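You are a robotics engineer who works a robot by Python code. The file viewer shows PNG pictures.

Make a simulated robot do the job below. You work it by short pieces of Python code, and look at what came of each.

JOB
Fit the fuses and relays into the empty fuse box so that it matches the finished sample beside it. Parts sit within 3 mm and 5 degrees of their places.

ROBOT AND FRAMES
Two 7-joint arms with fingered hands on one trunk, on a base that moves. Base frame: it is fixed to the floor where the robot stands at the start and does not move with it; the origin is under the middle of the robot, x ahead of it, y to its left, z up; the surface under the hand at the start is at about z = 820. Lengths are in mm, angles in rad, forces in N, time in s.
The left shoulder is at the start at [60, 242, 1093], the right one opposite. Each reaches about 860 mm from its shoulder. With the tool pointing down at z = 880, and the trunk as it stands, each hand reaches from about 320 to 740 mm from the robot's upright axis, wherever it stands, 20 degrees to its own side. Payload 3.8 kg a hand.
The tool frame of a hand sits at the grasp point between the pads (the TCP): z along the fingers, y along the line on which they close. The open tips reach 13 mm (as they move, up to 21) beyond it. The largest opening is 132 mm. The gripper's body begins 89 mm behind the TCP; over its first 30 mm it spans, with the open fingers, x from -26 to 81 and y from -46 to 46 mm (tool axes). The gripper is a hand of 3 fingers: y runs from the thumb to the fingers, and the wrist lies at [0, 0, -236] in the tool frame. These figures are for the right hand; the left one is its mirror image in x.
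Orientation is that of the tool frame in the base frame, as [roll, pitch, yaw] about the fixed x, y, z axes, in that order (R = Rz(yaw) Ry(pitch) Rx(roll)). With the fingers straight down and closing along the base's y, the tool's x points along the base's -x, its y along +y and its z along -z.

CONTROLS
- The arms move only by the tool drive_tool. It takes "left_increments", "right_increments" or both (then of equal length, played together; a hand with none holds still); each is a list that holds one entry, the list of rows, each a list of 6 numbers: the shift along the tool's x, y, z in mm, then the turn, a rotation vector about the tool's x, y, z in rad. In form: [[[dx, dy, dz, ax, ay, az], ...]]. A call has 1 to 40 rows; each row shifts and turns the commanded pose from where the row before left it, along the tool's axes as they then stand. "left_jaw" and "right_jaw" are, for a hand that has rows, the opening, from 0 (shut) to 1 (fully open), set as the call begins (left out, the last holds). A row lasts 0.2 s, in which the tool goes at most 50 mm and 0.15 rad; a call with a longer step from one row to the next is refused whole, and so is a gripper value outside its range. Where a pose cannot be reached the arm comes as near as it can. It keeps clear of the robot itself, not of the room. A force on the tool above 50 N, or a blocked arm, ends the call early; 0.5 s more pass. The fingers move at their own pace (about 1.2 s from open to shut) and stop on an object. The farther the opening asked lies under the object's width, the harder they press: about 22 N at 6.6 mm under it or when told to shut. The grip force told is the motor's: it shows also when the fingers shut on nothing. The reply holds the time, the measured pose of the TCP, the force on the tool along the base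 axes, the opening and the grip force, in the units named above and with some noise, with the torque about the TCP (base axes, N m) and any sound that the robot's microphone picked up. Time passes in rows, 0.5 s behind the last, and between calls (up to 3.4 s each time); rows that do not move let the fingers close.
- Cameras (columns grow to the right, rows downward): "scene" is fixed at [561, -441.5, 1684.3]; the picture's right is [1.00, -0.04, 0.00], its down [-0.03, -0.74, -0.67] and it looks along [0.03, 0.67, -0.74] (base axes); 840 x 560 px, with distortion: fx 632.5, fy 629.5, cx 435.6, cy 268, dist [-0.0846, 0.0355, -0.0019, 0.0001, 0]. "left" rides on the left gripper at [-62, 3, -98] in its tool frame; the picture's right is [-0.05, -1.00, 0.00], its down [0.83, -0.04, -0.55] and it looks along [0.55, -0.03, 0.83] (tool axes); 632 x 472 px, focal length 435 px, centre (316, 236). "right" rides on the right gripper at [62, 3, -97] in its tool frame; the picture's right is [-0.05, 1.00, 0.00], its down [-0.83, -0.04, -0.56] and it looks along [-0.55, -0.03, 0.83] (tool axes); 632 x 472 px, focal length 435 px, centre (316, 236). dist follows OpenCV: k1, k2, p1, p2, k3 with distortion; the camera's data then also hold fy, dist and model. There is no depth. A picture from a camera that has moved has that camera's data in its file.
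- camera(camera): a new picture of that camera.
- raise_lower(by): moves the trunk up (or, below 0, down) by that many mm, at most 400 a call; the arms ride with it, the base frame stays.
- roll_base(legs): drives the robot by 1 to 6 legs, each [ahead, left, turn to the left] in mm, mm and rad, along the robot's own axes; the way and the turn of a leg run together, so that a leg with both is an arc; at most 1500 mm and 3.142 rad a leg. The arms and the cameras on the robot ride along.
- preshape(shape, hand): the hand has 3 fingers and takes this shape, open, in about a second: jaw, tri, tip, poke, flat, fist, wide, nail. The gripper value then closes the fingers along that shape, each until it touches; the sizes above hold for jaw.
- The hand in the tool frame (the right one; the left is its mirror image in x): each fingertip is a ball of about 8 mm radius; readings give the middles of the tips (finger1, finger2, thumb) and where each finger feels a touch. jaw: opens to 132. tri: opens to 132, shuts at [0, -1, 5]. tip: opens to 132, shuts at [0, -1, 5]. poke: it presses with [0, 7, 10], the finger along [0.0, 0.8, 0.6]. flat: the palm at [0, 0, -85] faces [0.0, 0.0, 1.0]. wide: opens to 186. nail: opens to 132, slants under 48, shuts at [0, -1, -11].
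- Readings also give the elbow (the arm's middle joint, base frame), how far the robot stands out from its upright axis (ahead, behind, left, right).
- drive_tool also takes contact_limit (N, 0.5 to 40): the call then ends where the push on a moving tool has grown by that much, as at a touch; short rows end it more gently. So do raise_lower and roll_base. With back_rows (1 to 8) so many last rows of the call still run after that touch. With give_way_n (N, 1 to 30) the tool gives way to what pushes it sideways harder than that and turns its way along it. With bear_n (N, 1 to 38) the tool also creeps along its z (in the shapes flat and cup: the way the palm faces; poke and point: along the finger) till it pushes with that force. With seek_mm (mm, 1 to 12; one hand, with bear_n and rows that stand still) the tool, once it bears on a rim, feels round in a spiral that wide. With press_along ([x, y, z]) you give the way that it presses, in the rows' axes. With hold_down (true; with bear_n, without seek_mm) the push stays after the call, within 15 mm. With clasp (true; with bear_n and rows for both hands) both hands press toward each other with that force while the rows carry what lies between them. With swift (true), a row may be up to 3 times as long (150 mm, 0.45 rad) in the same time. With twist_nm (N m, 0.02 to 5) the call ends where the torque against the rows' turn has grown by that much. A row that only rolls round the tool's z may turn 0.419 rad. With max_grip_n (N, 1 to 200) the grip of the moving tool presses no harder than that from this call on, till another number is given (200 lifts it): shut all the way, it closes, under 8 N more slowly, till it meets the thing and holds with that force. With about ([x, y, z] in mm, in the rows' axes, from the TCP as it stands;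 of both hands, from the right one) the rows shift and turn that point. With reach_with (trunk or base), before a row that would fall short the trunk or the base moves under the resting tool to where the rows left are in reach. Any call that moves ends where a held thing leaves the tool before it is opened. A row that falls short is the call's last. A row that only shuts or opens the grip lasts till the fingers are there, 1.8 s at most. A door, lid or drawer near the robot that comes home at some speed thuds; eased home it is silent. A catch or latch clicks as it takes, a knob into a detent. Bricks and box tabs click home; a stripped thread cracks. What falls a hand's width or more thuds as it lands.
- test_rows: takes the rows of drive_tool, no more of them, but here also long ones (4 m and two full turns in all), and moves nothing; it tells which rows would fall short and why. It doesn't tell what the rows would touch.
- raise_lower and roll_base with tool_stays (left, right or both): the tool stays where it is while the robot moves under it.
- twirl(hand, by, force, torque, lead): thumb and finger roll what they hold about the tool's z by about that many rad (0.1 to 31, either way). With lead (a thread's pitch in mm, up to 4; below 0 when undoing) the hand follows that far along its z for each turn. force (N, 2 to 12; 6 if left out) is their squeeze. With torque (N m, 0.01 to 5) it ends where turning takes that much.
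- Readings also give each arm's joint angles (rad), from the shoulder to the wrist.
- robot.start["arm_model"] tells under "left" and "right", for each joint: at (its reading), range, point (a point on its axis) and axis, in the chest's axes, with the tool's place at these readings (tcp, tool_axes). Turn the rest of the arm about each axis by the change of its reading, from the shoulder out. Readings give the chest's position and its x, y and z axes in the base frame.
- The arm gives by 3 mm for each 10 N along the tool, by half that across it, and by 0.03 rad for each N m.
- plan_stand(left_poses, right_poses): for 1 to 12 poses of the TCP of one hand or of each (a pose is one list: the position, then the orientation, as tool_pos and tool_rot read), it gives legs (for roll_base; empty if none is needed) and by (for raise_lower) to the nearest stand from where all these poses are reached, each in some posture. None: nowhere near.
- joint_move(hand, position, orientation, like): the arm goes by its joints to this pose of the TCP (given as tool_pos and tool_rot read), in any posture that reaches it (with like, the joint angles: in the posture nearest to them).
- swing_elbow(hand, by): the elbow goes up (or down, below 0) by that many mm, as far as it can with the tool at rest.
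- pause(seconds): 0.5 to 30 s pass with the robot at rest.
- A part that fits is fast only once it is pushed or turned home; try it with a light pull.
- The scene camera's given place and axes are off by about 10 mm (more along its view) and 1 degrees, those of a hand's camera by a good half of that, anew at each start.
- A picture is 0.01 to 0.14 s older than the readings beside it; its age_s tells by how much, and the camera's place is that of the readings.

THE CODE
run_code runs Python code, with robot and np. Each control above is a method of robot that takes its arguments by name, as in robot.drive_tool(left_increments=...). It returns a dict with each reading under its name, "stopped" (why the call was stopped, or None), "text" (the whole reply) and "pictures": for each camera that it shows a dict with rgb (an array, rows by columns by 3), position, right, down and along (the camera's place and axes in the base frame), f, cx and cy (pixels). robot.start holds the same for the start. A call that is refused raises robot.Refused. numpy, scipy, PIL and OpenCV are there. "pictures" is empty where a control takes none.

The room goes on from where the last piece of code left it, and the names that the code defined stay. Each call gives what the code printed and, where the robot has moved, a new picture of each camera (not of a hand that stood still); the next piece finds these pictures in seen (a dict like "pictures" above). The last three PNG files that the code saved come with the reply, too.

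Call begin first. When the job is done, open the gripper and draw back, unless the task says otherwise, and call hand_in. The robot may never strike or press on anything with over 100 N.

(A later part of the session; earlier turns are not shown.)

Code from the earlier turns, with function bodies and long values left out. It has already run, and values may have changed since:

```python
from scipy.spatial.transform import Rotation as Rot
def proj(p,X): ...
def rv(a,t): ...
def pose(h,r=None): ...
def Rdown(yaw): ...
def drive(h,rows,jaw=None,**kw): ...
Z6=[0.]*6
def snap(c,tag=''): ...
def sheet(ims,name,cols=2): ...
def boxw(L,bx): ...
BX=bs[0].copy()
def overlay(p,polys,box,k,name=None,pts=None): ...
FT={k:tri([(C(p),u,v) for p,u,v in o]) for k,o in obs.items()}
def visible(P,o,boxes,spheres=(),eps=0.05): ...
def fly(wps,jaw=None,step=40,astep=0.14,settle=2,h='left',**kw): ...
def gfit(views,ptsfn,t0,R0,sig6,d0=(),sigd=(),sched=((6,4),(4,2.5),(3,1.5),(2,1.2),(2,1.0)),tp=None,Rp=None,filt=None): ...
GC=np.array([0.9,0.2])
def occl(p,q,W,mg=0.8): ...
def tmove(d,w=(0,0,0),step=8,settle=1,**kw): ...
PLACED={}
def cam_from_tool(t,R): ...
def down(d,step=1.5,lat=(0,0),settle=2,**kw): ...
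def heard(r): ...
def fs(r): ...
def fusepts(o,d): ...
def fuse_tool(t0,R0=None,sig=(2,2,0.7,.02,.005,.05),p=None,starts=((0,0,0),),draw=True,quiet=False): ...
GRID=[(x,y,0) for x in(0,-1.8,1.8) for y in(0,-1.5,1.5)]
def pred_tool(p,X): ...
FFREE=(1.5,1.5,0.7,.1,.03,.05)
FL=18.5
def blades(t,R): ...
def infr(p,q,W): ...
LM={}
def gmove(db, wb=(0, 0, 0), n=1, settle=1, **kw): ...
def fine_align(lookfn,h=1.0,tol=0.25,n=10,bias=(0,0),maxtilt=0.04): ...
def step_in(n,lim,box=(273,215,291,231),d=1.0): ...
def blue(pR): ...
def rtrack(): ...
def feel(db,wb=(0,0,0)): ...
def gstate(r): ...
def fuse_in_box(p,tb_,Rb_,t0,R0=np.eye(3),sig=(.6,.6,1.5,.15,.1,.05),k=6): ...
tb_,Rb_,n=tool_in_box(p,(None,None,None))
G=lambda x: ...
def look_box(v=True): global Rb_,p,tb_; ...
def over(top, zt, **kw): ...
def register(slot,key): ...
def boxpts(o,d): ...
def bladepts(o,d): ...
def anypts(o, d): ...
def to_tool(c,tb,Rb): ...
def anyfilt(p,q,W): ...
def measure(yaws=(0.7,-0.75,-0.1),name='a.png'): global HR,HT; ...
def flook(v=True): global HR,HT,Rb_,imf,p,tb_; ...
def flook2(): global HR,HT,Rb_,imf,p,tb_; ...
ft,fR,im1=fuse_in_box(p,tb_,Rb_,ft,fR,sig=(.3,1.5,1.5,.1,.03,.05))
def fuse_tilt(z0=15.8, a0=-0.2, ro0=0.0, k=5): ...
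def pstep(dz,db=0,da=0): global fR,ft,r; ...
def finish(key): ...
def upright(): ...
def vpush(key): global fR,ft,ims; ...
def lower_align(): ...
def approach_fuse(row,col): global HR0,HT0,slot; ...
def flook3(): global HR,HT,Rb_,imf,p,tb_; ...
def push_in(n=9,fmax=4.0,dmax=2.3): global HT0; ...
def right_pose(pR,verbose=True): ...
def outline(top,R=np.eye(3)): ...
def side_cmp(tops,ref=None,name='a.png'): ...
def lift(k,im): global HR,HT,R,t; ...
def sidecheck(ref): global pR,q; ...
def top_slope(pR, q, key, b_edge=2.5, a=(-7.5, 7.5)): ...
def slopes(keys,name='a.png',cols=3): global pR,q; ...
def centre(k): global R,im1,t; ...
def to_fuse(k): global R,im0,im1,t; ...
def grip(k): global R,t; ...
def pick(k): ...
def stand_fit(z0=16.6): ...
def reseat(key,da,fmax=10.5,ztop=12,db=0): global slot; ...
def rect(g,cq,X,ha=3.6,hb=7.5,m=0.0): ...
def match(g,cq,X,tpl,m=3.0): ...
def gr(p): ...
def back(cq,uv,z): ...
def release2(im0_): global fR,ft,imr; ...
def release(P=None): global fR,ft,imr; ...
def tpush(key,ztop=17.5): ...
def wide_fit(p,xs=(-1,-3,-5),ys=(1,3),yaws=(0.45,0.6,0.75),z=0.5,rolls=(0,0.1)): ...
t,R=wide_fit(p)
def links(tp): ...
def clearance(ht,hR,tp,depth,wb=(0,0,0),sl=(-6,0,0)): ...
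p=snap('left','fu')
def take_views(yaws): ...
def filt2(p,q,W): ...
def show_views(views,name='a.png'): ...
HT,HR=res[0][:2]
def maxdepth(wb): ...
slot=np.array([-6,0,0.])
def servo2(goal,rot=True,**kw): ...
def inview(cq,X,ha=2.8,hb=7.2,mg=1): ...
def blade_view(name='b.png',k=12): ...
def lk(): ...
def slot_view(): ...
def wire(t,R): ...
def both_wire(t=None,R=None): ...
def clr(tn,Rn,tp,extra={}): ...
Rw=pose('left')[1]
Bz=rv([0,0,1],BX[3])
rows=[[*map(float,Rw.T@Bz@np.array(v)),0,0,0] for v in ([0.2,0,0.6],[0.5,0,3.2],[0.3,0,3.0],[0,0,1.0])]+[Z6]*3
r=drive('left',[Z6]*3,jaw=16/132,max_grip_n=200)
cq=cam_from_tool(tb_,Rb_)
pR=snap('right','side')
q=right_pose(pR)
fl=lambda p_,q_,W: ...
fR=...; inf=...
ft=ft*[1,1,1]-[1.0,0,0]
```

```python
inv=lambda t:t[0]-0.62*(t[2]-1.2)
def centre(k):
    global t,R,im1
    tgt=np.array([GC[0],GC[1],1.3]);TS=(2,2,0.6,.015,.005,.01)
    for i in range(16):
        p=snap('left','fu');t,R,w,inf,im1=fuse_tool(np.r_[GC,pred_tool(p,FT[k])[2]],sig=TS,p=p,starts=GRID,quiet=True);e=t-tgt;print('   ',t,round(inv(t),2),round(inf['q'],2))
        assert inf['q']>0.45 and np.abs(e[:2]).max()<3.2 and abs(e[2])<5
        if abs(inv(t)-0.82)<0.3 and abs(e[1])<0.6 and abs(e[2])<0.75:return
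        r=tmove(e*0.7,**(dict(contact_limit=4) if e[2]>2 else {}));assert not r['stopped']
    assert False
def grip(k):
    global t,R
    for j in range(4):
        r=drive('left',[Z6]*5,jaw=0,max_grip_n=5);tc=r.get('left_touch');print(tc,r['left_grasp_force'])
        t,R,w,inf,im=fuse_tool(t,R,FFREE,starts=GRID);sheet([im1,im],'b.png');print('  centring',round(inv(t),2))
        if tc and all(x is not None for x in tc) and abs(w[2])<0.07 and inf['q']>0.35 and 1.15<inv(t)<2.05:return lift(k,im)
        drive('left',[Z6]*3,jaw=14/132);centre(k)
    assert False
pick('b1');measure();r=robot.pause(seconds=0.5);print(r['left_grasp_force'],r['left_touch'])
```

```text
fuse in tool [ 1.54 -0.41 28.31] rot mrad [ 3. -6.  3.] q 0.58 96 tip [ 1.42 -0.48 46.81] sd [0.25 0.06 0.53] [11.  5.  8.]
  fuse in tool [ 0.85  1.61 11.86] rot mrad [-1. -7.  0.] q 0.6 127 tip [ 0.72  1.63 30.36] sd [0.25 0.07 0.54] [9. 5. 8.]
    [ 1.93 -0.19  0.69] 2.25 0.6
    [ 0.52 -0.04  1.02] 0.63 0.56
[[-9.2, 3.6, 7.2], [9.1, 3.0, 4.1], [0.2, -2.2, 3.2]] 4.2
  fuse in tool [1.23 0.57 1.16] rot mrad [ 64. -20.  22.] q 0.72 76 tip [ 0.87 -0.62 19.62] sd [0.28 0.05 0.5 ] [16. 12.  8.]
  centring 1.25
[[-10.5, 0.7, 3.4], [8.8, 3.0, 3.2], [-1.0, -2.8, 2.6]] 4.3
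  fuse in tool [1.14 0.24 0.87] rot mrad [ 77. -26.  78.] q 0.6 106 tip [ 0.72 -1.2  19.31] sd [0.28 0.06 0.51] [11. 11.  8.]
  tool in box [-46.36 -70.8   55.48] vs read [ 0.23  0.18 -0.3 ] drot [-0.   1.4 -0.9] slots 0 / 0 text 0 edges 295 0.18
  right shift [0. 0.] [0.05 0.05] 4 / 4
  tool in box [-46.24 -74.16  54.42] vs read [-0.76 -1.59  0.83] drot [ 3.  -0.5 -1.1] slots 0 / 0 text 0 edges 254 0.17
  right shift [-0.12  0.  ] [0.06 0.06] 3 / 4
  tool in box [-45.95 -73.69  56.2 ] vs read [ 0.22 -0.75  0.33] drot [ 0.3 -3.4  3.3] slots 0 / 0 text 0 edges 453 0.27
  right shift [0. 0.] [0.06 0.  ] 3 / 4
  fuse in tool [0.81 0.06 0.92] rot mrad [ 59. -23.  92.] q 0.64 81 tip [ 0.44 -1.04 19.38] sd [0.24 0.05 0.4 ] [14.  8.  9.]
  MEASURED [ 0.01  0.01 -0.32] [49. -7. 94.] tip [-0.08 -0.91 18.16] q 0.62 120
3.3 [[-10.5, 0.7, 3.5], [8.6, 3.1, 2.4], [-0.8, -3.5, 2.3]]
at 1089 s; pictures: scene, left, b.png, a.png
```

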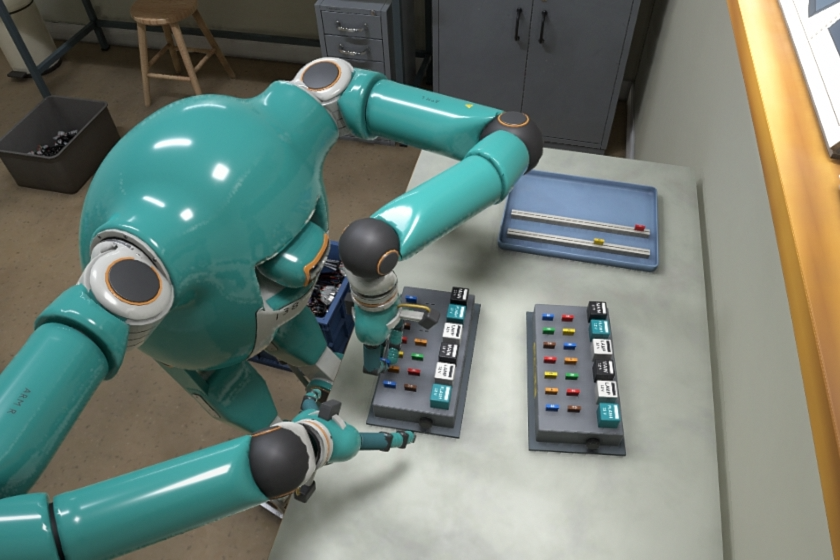

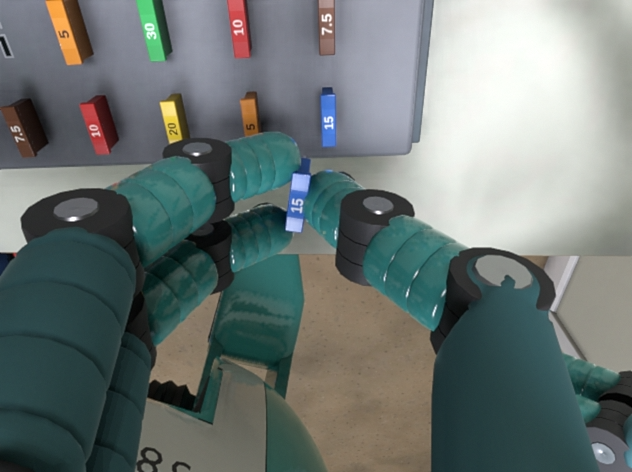

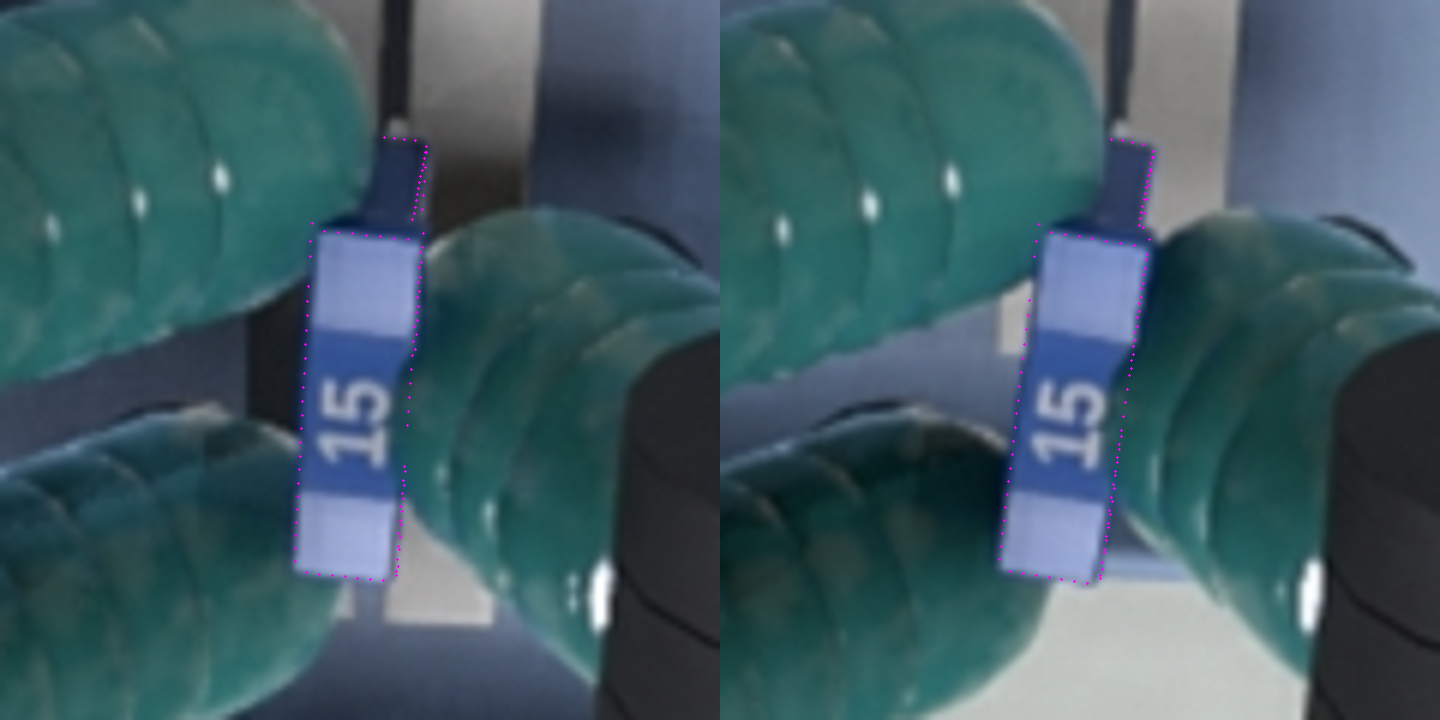

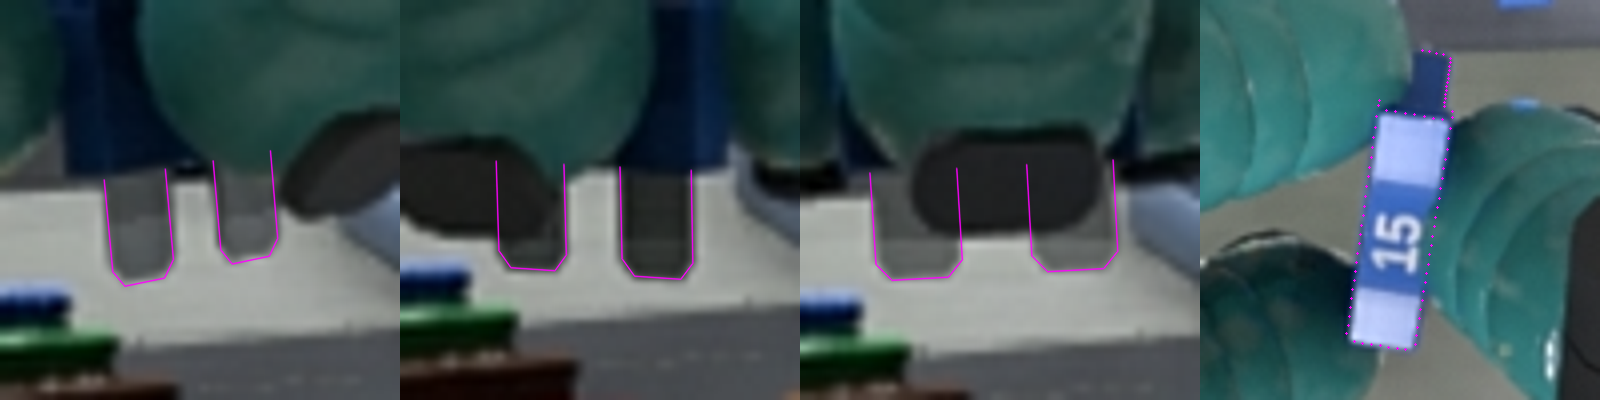

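```python
HT0,HR0=HT.copy(),HR.copy();slot=np.array([-6,28,0.])
r=drive('left',[Z6]*2,jaw=0,max_grip_n=2.0);print(r['left_grasp_force'],r['left_touch'],r['left_fingertips']);flook(False)
r=robot.pause(seconds=1.5);print(r['left_grasp_force'],r['left_touch'],r['left_fingertips']);flook(False)
sheet([imf],'a.png',1)
```

```text
2.1 [[-9.5, 0.8, 3.0], [8.6, 2.6, 3.5], [-0.8, -2.1, 3.8]] [[-10.8, 6.2, 5.0], [12.2, 8.4, 4.7], [0.6, -10.4, 4.0]]
  TIP [ -39.98 -102.6    37.98] rot [ -52.   -9. -183.] | hand drift [0.12 0.09 0.01] [ 2. -1. -5.] q 0.61 slots 0 e 0.29
2.0 [[-10.2, 0.6, 3.2], [7.6, 3.3, 3.2], [-1.1, -2.8, 3.0]] [[-11.7, 7.5, 6.1], [12.2, 8.4, 4.7], [0.6, -10.4, 4.0]]
  TIP [ -39.8  -102.29   37.98] rot [ -52.   -8. -189.] | hand drift [-0.05  0.4   0.03] [2. 0. 1.] q 0.61 slots 0 e 0.28
at 1091 s; pictures: scene, a.png
```

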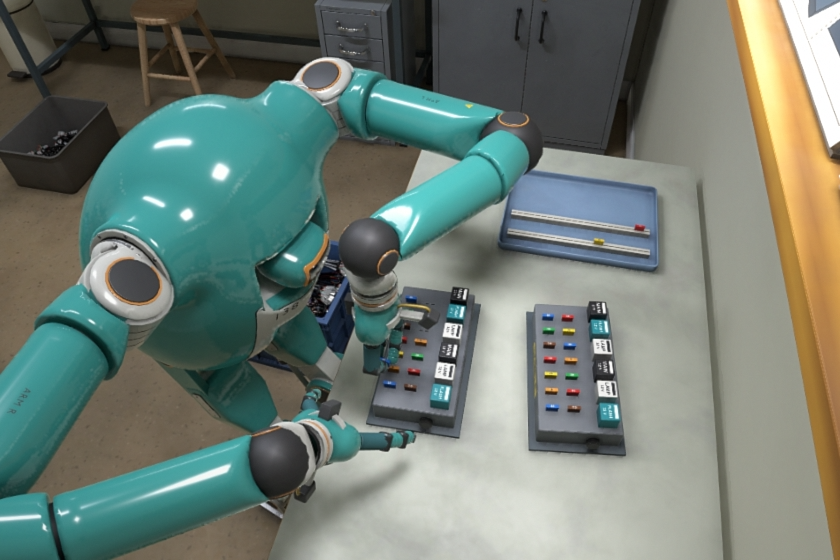

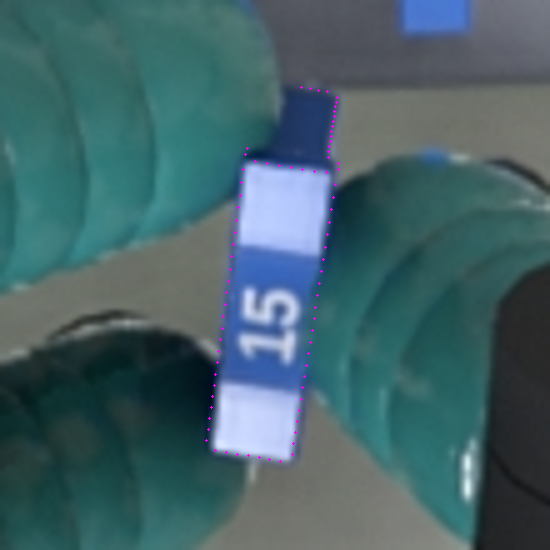

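```python
P=approach_fuse(1,2)
assert np.abs(P-slot)[:2].max()<0.6
def push_in(n=9,fmax=4.0,dmax=2.3,slip=1.8):
    global HT0
    ims=[];lat=np.zeros(2);HT0=HT.copy()
    for i in range(n):
        r=down(1.1,step=1.2,lat=lat,settle=3);P,w=flook3();F=rv([0,0,1],BX[3]).T@np.array(r['left_mean force']);print('F',F.round(1),'g',r['left_grasp_force'],heard(r),r['stopped'] or '');ims.append(imf)
        top=tb_+Rb_@HT-slot;lat=np.zeros(2)
        if P[2]<-0.8 and abs(top[1])>0.9:lat[1]=-np.clip(top[1],-0.8,0.8)
        if F[2]>fmax or heard(r) or P[2]<-dmax or np.abs(w).max()>0.15 or (HT-HT0)[2]<-slip or p['fq']<0.25:break
    return P,w,F,ims
P,w,F,ims=push_in(fmax=3,dmax=1.0,slip=0.9)
sheet(ims[-3:],'b.png',3);sidecheck('F1_3')
```

```text
tool in box [-6.68 28.56 38.08] vs read [ 0.06 -0.63 -1.05] drot [-0.9  4.7 -2. ] slots 2 / 2 text 3 edges 199 0.18
  TIP [-0.96  1.11 19.89] rot [  9.  10. -17.] | hand drift [0.11 0.01 0.  ] [-6.  0. 17.] q 0.68 slots 5 e 0.18
  tool in box [-6.68 28.57 38.08] vs read [ 0.06 -0.63 -1.05] drot [-1.   4.8 -2.1] slots 2 / 2 text 3 edges 199 0.18
  TIP [-0.95  1.11 19.89] rot [  8.  10. -17.] | hand drift [0.11 0.01 0.  ] [-6.  0. 16.] q 0.7 slots 5 e 0.18
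  tool in box [-6.07 27.45 25.48] vs read [ 0.06 -0.25 -0.2 ] drot [-0.7  5.6  0.7] slots 1 / 1 text 3 edges 169 0.2
  TIP [-0.2  -0.43  7.29] rot [-14.   0. -11.] | hand drift [ 0.12 -0.01  0.  ] [11.  2. 27.] q 0.71 slots 4 e 0.2
  TIP [-0.36  0.08  1.86] rot [-11.   1.   4.] | hand drift [0.11 0.07 0.01] [ 8.  2. 11.] q 0.57 slots 4 e 0.2
  TIP [ 0.93 -0.24  3.3 ] rot [-26. -25.  -3.] | hand drift [0.12 0.05 0.01] [12.  2. 17.] q 0.53 slots 4 e 0.2
  TIP [0.38 0.26 2.51] rot [ 12. -29.   6.] | hand drift [0.09 0.08 0.01] [1. 2. 8.] q 0.69 slots 4 e 0.2
  TIP [0.31 0.56 2.18] rot [ 2. -5.  8.] | hand drift [0.08 0.08 0.01] [0. 2. 7.] q 0.69 slots 4 e 0.21
  TIP [-0.06 -0.76  2.35] rot [-40.   9. -34.] | hand drift [ 0.11 -0.12 -0.  ] [ 5. -1. 49.] q 0.58 slots 4 e 0.19
  TIP [-0.02  0.1   1.19] rot [ 8. 10.  5.] | hand drift [ 0.09 -0.08 -0.  ] [ 2. -1. 46.] q 0.68 slots 4 e 0.18
  TIP [-0.02  0.05  1.24] rot [ 8. 10.  4.] | hand drift [ 0.09 -0.09 -0.  ] [ 3. -0. 47.] q 0.65 slots 4 e 0.19
  TOP [ 0.2 -0.1 19. ] TIP [-0.  -0.1  0.5] rot [ 3. 13.  9.] | drift [ 0.   0.  -0.1] q 0.71 tool [ 0.3 -0.4 18.6] F [ 0.2 -0.1  0.1] g 2.4 [] 
  TOP [ 0.1 -0.1 18.4] TIP [-0.2 -0.  -0.1] rot [ 5. 17.  6.] | drift [ 0.   0.1 -0.2] q 0.69 tool [ 0.2 -0.4 17.8] F [ 0.1 -0.1  0.7] g 1.7 [] 
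  TOP [ 0.1  0.1 17.3] TIP [-0.3  0.3 -1.2] rot [11. 24.  7.] | drift [-0.   0.3 -0.6] q 0.74 tool [ 0.2 -0.4 16.4] F [-0.   0.1  1.5] g 1.9 [] 
  right shift [-0.12 -0.12] [0.1  0.06] 3 / 4
at 1100 s; pictures: scene, left, b.png, a.png
```

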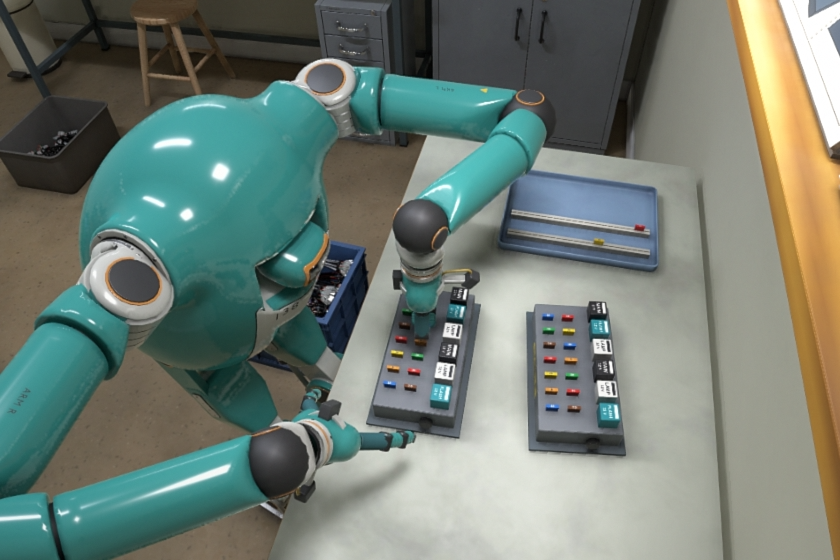

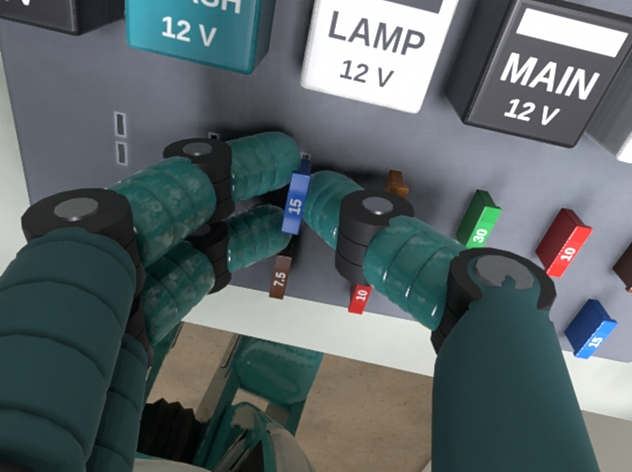

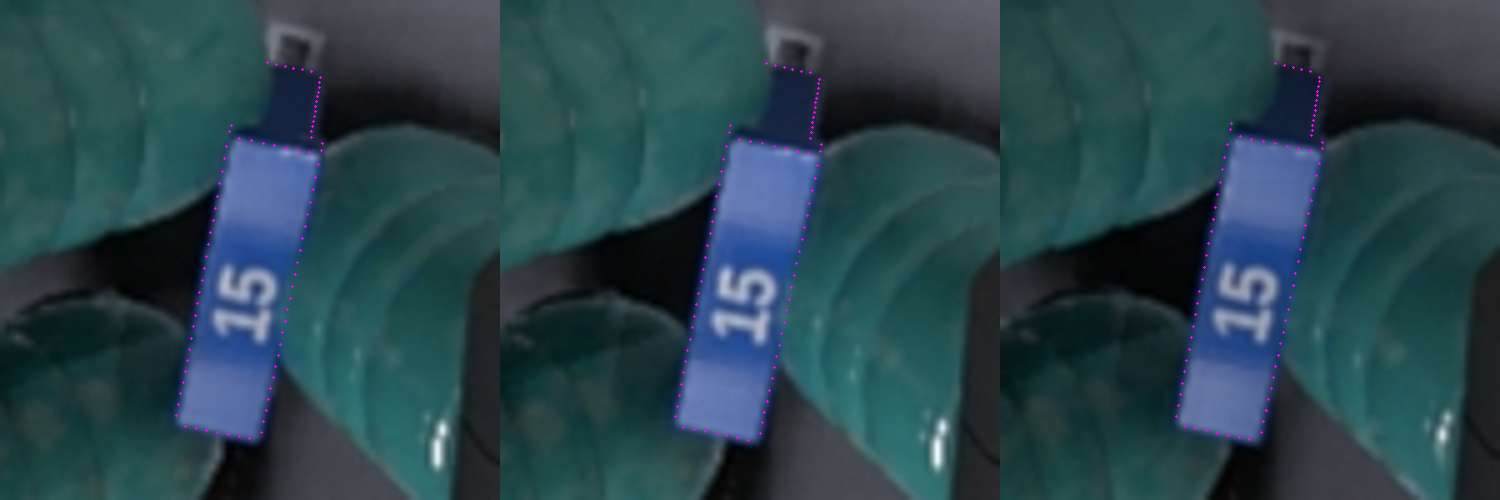

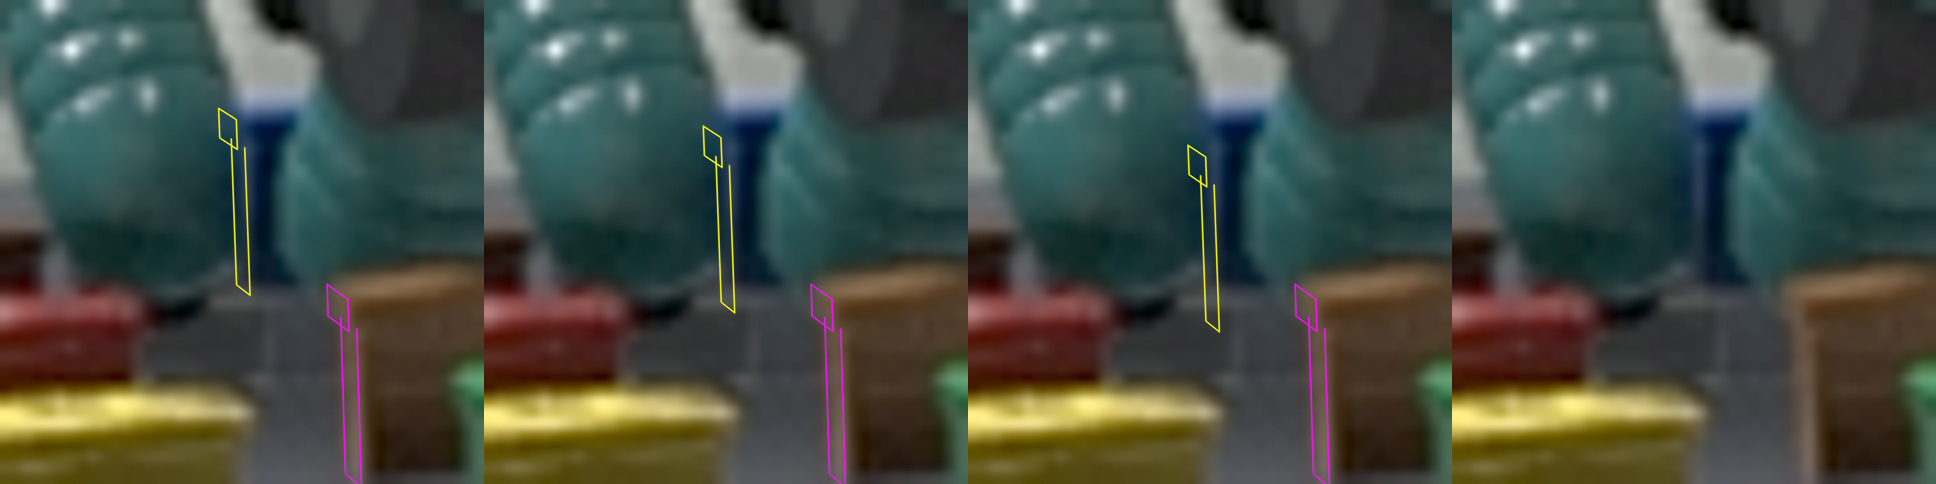

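```python
pR=snap('right','side');q=right_pose(pR);qT=to_tool(q,tb_,Rb_);ims=[]
c=proj(qT,HT+HR@[-5,0,-9])[0].round();box=(c[0]-18,c[1]-20,c[0]+18,c[1]+20)
for s in (0,-0.8,-1.5):
    t_=HT+s*np.array([0.63,0,1]);print(s,(tb_+Rb_@t_-slot).round(1),(tb_+Rb_@(t_+HR@[0,0,-FL])-slot).round(1))
    m=[(proj(qT,b),(255,0,255)) for b in wire(t_,HR)]+[(proj(qT,b),(255,0,255)) for b in blades(t_,HR)]+[(proj(q,l),(255,255,0)) for l in wire(LM['F1_3'][0]+[0,0,0.1],np.eye(3))]
    ims.append(G(overlay(pR,m,box,13)[::-1,::-1]))
ims.append(G(overlay(pR,[],box,13)[::-1,::-1]));sheet(ims,'a.png',4)
```

```text
right shift [-0.12 -0.12] [0.1  0.06] 3 / 4
0 [ 0.1  0.1 17.3] [-0.3  0.3 -1.2]
-0.8 [ 0.6  0.1 18.1] [ 0.2  0.3 -0.4]
-1.5 [ 1.1  0.1 18.8] [0.6 0.3 0.3]
at 1100 s; pictures: a.png
```

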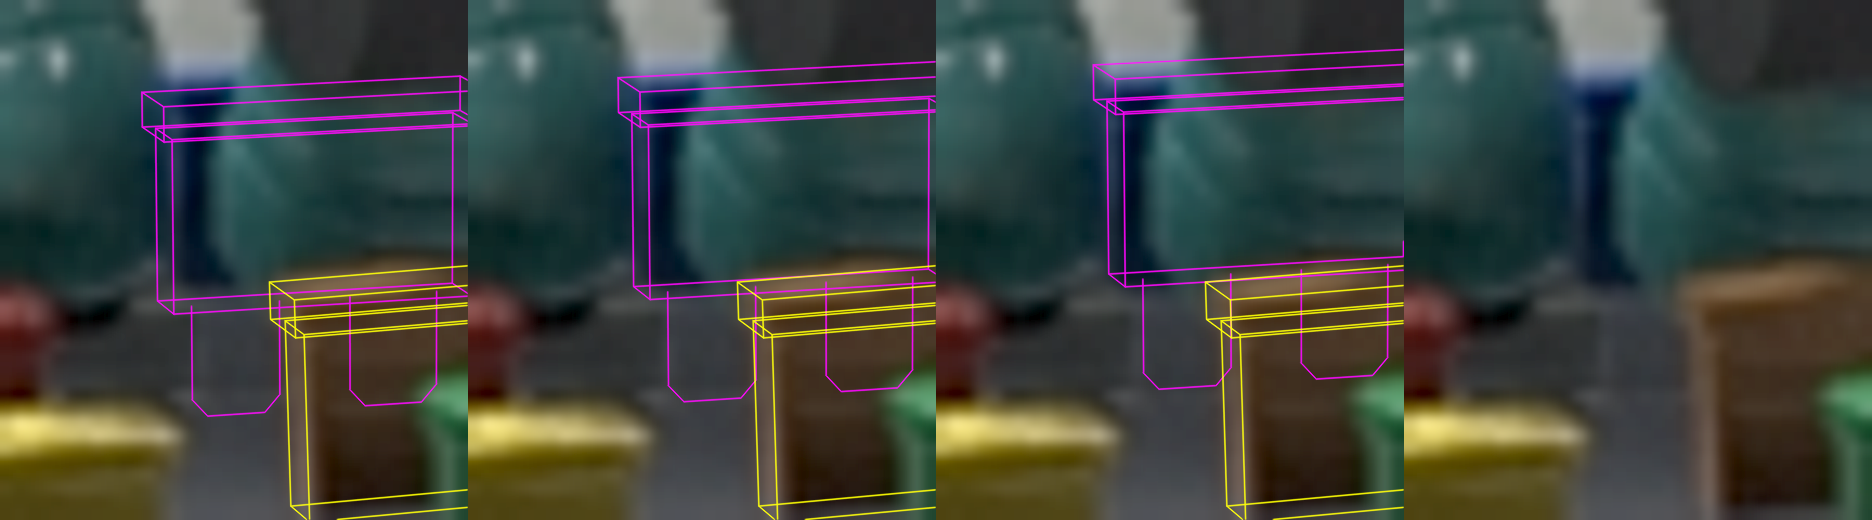

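```python
HT=HT-1.15*np.array([0.63,0,1])
r=drive('left',[Z6]*1,jaw=0,max_grip_n=1)
r=down(-1.2,step=1.2,settle=2,jaw=5.5/132,max_grip_n=5);fs(r);print(r.get('left_touch'),r['left_fingertips'])
def fit2(t0,R0,sig=(1,1,1,.08,.08,.04)):
    global pR,q
    cq=cam_from_tool(tb_,Rb_);pR=snap('right','side');q=right_pose(pR);tp_=p['tips'];H=np.vstack(list(links(tp_).values()));H=np.c_[H[:,:3]@Rb_.T+tb_,H[:,3]]
    def fl(p_,q_,W):
        if p_['cam']=='left':return occl(p_,q_,(W-tb_)@Rb_,0.3)
        o=q_['position'];D=W-o;L=np.linalg.norm(D,axis=1);D=D/L[:,None];c=H[:,:3]-o;s=D@c.T;dist=np.sqrt(np.maximum((c**2).sum(1)[None]-s**2,0))
        return ~((dist<H[:,3]+0.8)&(s<L[:,None])).any(1)&visible(W,o,[v for v in PLACED.values()])
    t,R,d,inf=gfit([(p,cq),(pR,q)],fusepts,np.array(t0,float),R0,sig,filt=fl,sched=((3,2),(2,1.2),(2,1.0)))
    print('  two views: top',t-slot,'tip',t+R@[0,0,-FL]-slot,'rot',(Rot.from_matrix(R).as_rotvec()*1000).round(0),'q',round(inf['q'],2),inf['n']);return t,R
look_box();ft,fR,im0_=stand_fit(18.0);ft,fR=fit2([slot[0]+0.7,ft[1],18.3],fR)
both_wire(Rb_.T@(ft-tb_),Rb_.T@fR)
```

```text
t 1101.7 pos [558.6, 152.6, 884.4] F [-0.15, 0.17, 0.5] T [-0.02, 0.01, 0.02] w 4.7 g 0.1  []
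None [[-12.1, 8.7, 4.9], [11.5, 11.2, 4.9], [-0.2, -11.4, 3.3]]
  tool in box [-6.02 27.62 17.18] vs read [ 1.03 -1.05  0.12] drot [-1.   2.2 -0.2] slots 1 / 2 text 3 edges 158 0.17
  stands: top [-0.02  0.42 17.42] tip [-0.38 -0.46 -1.05] rot [-47.  20.   1.] q 0.63 127
  right shift [-0.12 -0.12] [0.1 0.1] 3 / 4
  two views: top [ 0.53  0.39 18.31] tip [ 0.05 -0.32 -0.17] rot [-38.  26.  -1.] q 0.57 198
  right shift [-0.12 -0.12] [0.1 0.1] 3 / 4
at 1102 s; pictures: scene, left, a.png
```

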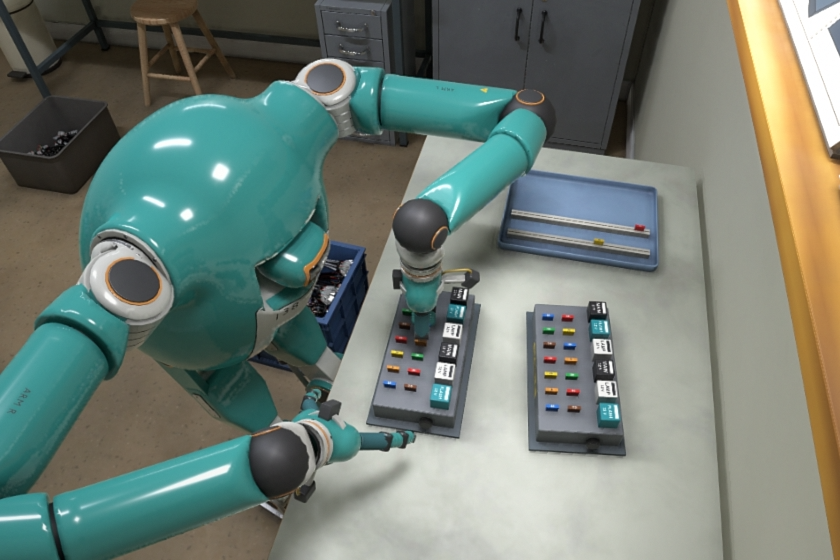

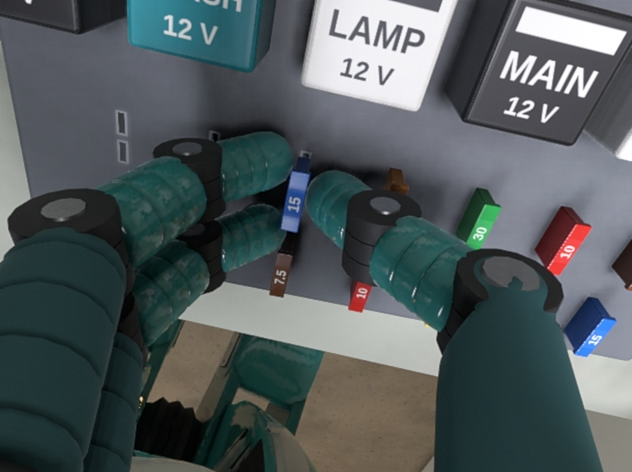

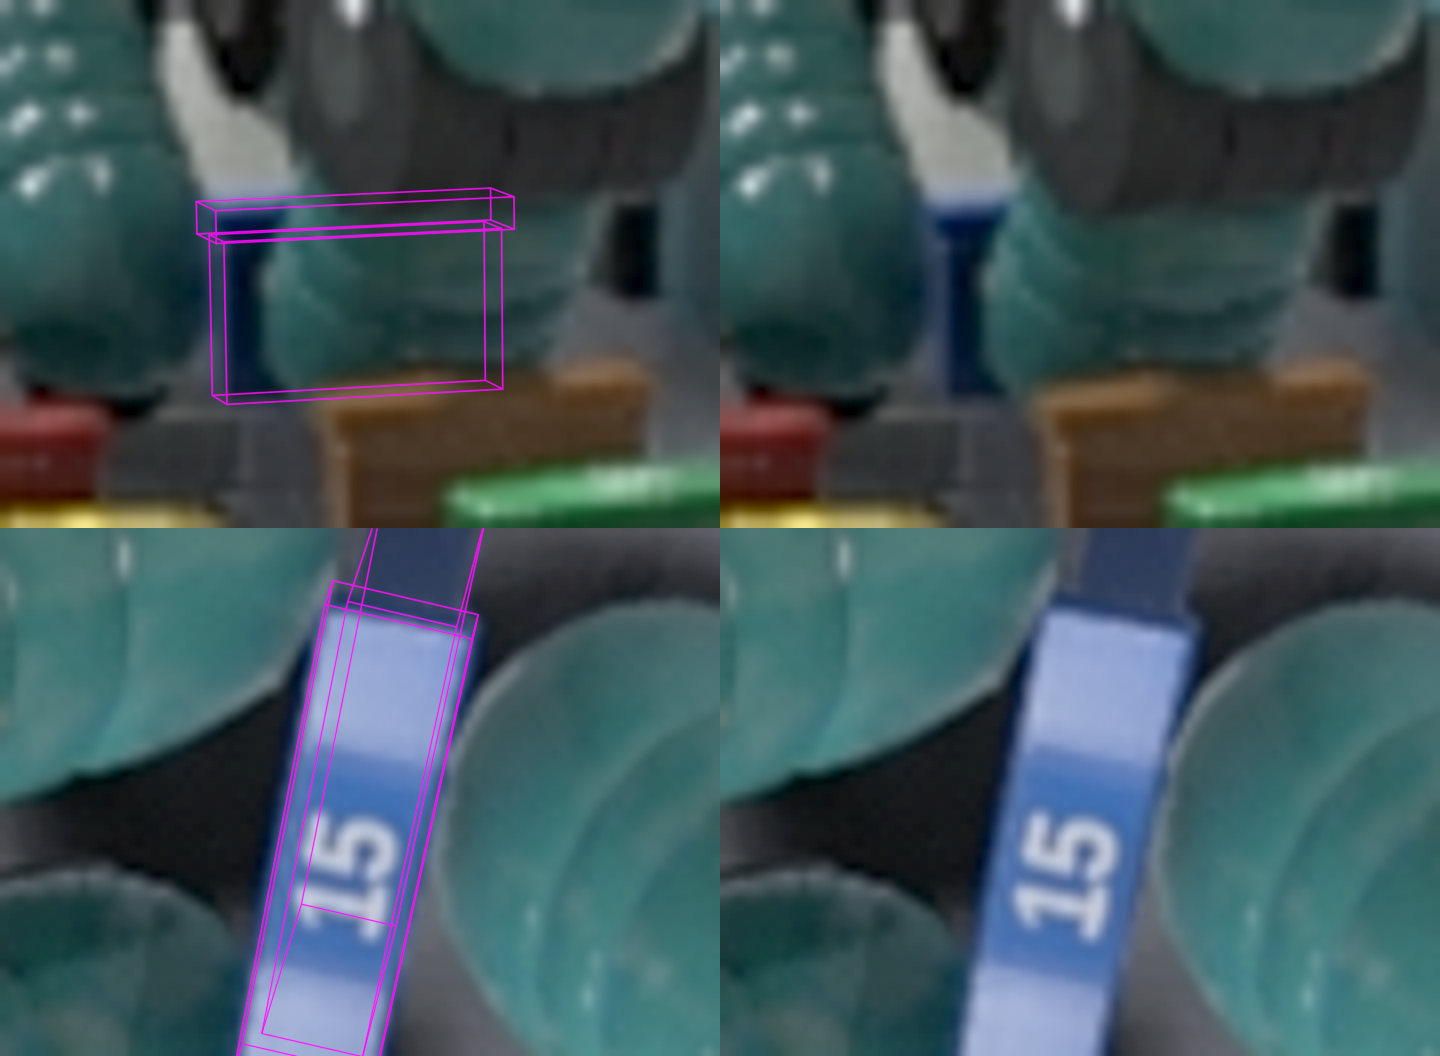

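```python
r=down(-0.8,step=0.8,settle=3,jaw=9.2/132);fs(r);print(r.get('left_touch'),r['left_fingertips'])
look_box();ft,fR=fit2(ft,fR);both_wire(Rb_.T@(ft-tb_),Rb_.T@fR)
```

```text
t 1102.9 pos [559.6, 151.0, 884.2] F [-0.15, 0.1, 0.04] T [0.01, 0.02, -0.01] w 9.0 g 0.0  []
None [[-12.2, 12.9, 5.1], [12.3, 11.8, 4.4], [0.0, -14.6, 3.6]]
  tool in box [-5.9  27.61 18.29] vs read [-0.25 -0.59  0.18] drot [-0.6  4.2 -1.4] slots 1 / 3 text 3 edges 167 0.19
  right shift [ 0.   -0.12] [0.12 0.06] 3 / 4
  two views: top [ 0.49  0.43 18.22] tip [ 0.09 -0.14 -0.26] rot [-31.  22.  -2.] q 0.6 180
  right shift [ 0.   -0.12] [0.12 0.06] 3 / 4
at 1103 s; pictures: scene, left, a.png
```

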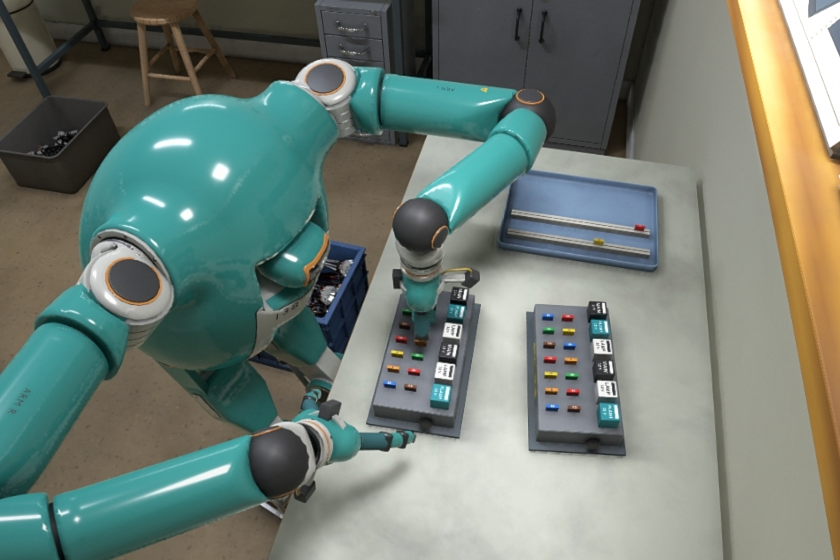

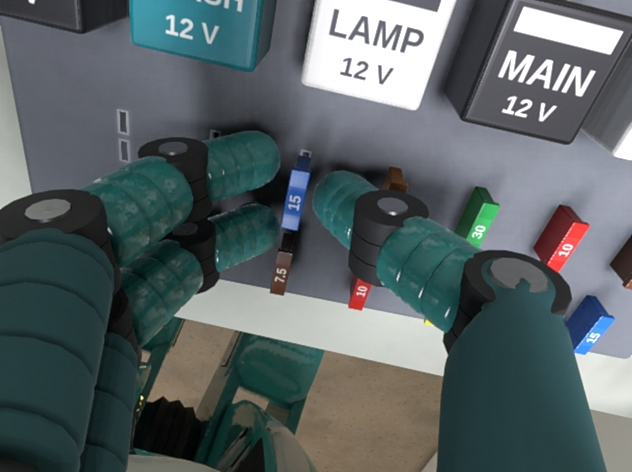

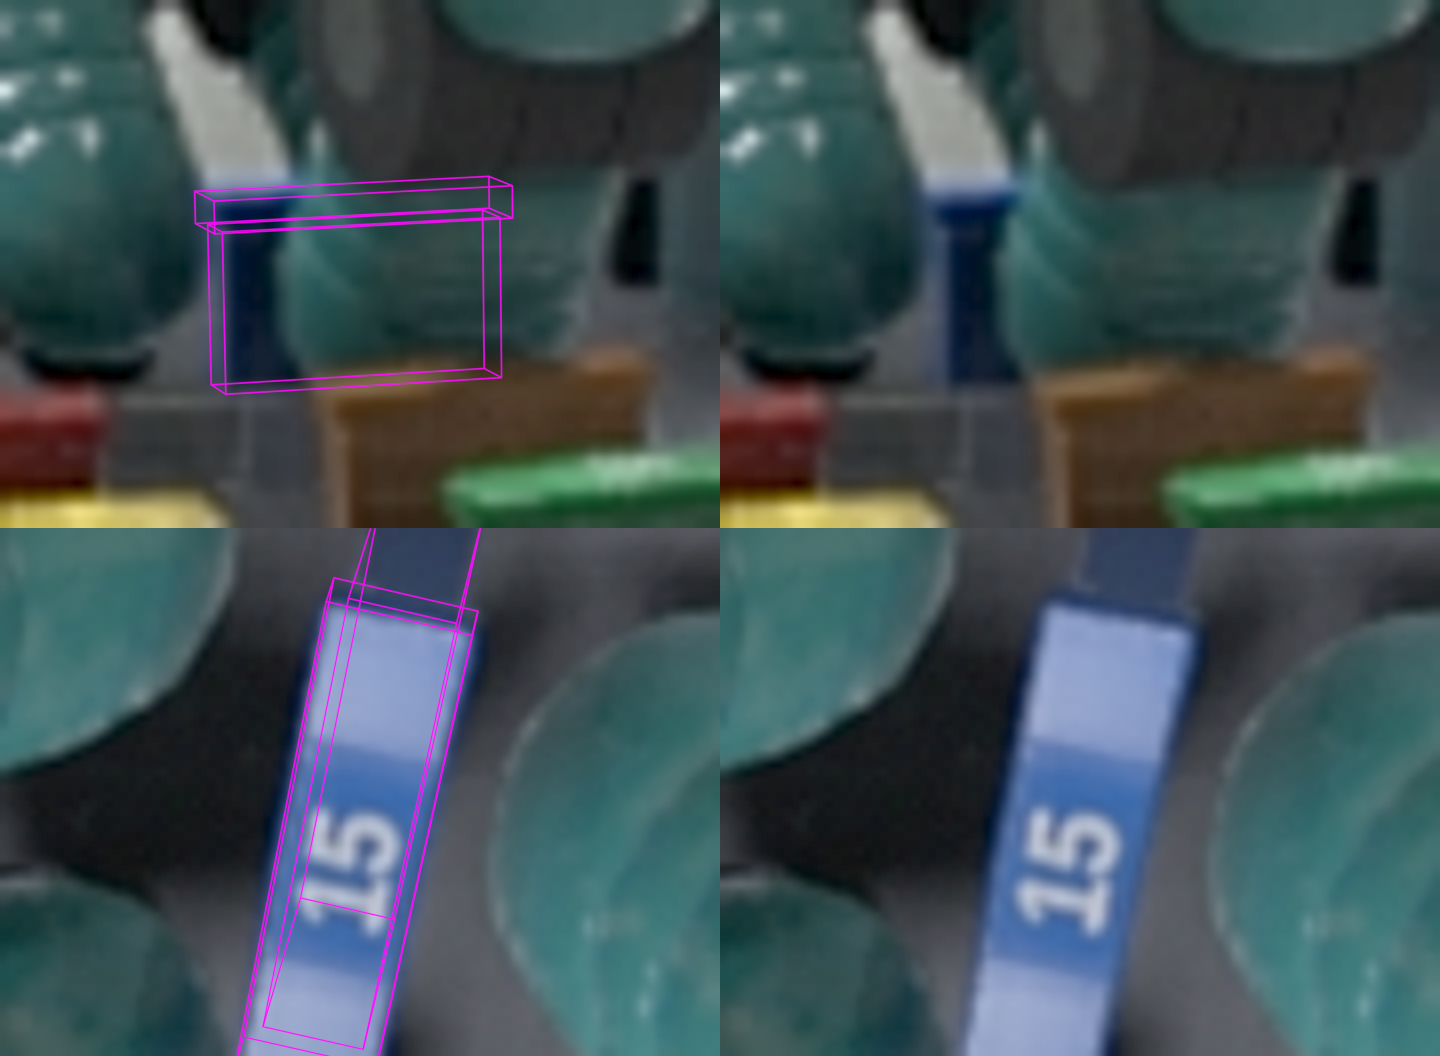

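```python
r=down(-10,step=2.5,settle=1);r=down(-11,step=4,settle=1)
fly([(boxw(slot+[0,0,43],BX)[0],Rdown(np.pi+BX[3]))],settle=3)
look_box();ft,fR=fit2(ft,fR);assert abs((ft-slot)[1])<1.2 and ft[2]>17
tpush('F1_2',ztop=18.6);slopes(['F1_3','F1_2'],name='c.png',cols=2)
```

```text
tool in box [-6.8  28.97 41.6 ] vs read [-0.62 -0.14 -0.4 ] drot [-1.4  2.5 -1.2] slots 1 / 3 text 4 edges 299 0.16
  right shift [0. 0.] [0.1  0.06] 3 / 4
  two views: top [ 0.47  0.32 18.03] tip [ 0.1  -0.08 -0.46] rot [-22.  20.  10.] q 0.52 267
  tips [[-12.5, 12.2, 5.2], [12.3, 11.8, 4.4], [0.4, -13.2, 3.8]]
  start offset [0.22 0.14 0.35]
  F [-0.1 -0.2 -0.5] tool [ 0.  14.5 33. ] thumb y -13.2 off 0.2 None []
  F [-0.2 -0.1  1.1] tool [-0.1 14.5 32.3] thumb y -13.2 off 0.1 [None, None, [3.3, -15.0, 14.9]] []
  F [-0.2 -0.   1.9] tool [-0.2 14.4 31.6] thumb y -13.2 off 0.0 [None, None, [-0.5, -14.6, 13.5]] []
  F [0.4 0.2 4.3] tool [-0.2 14.3 31.1] thumb y -12.3 off 0.2 [None, None, [-2.4, -14.0, 14.1]] []
  F [ 0.4 -0.3  5.6] tool [-0.2 13.8 30.3] thumb y -13.4 off -0.4 [None, None, [-2.4, -15.1, 14.6]] []
  F [ 0.3 -0.1  6.5] tool [-0.3 14.5 29.8] thumb y -13.4 off 0.2 [None, None, [-2.0, -13.5, 14.1]] []
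  F [-0.  -0.5  7.2] tool [-0.2 14.1 29.5] thumb y -13.4 off -0.2 [None, None, [-2.4, -14.6, 14.5]] []
  F [ 0.  -0.3  7.1] tool [-0.1 13.7 29.2] thumb y -13.4 off -0.9 [None, None, [-1.4, -14.9, 14.4]] []
  F [-0.9 -0.4  8.4] tool [ 0.  14.7 27.3] thumb y -13.4 off 0.1 [None, None, [-1.6, -14.2, 14.7]] ['heard: snap']
  F [-0.3  0.5  7.2] tool [-0.  14.5 26.8] thumb y -13.7 off -0.2 [None, None, [-0.6, -14.6, 15.0]] []
  F [-0.   0.6  7.5] tool [-0.  14.2 25.1] thumb y -12.7 off -0.3 [None, None, [-1.7, -14.8, 14.2]] []
  F [-0.  -0.7 10.8] tool [-0.  14.3 25.2] thumb y -11.8 off 0.2 [None, None, [0.2, -13.3, 14.0]] []
  F [ 0.   0.1 12.8] tool [-0.1 14.5 25.2] thumb y -13.1 off 0.4 [None, None, [-0.9, -14.7, 13.6]] []
  tool in box [-5.89 30.8  45.49] vs read [ 0.03 -0.47  0.59] drot [-2.7  1.8  0.7] slots 0 / 2 text 4 edges 313 0.17
  fuse top - slot [ 0.13 -0.28 11.36] rot [9. 1. 6.] q 0.9 124 sd [0.22 0.06 0.53]
  right shift [-0.12 -0.25] [0.1  0.06] 3 / 4
at 1126 s; pictures: scene, left, b.png, c.png
```

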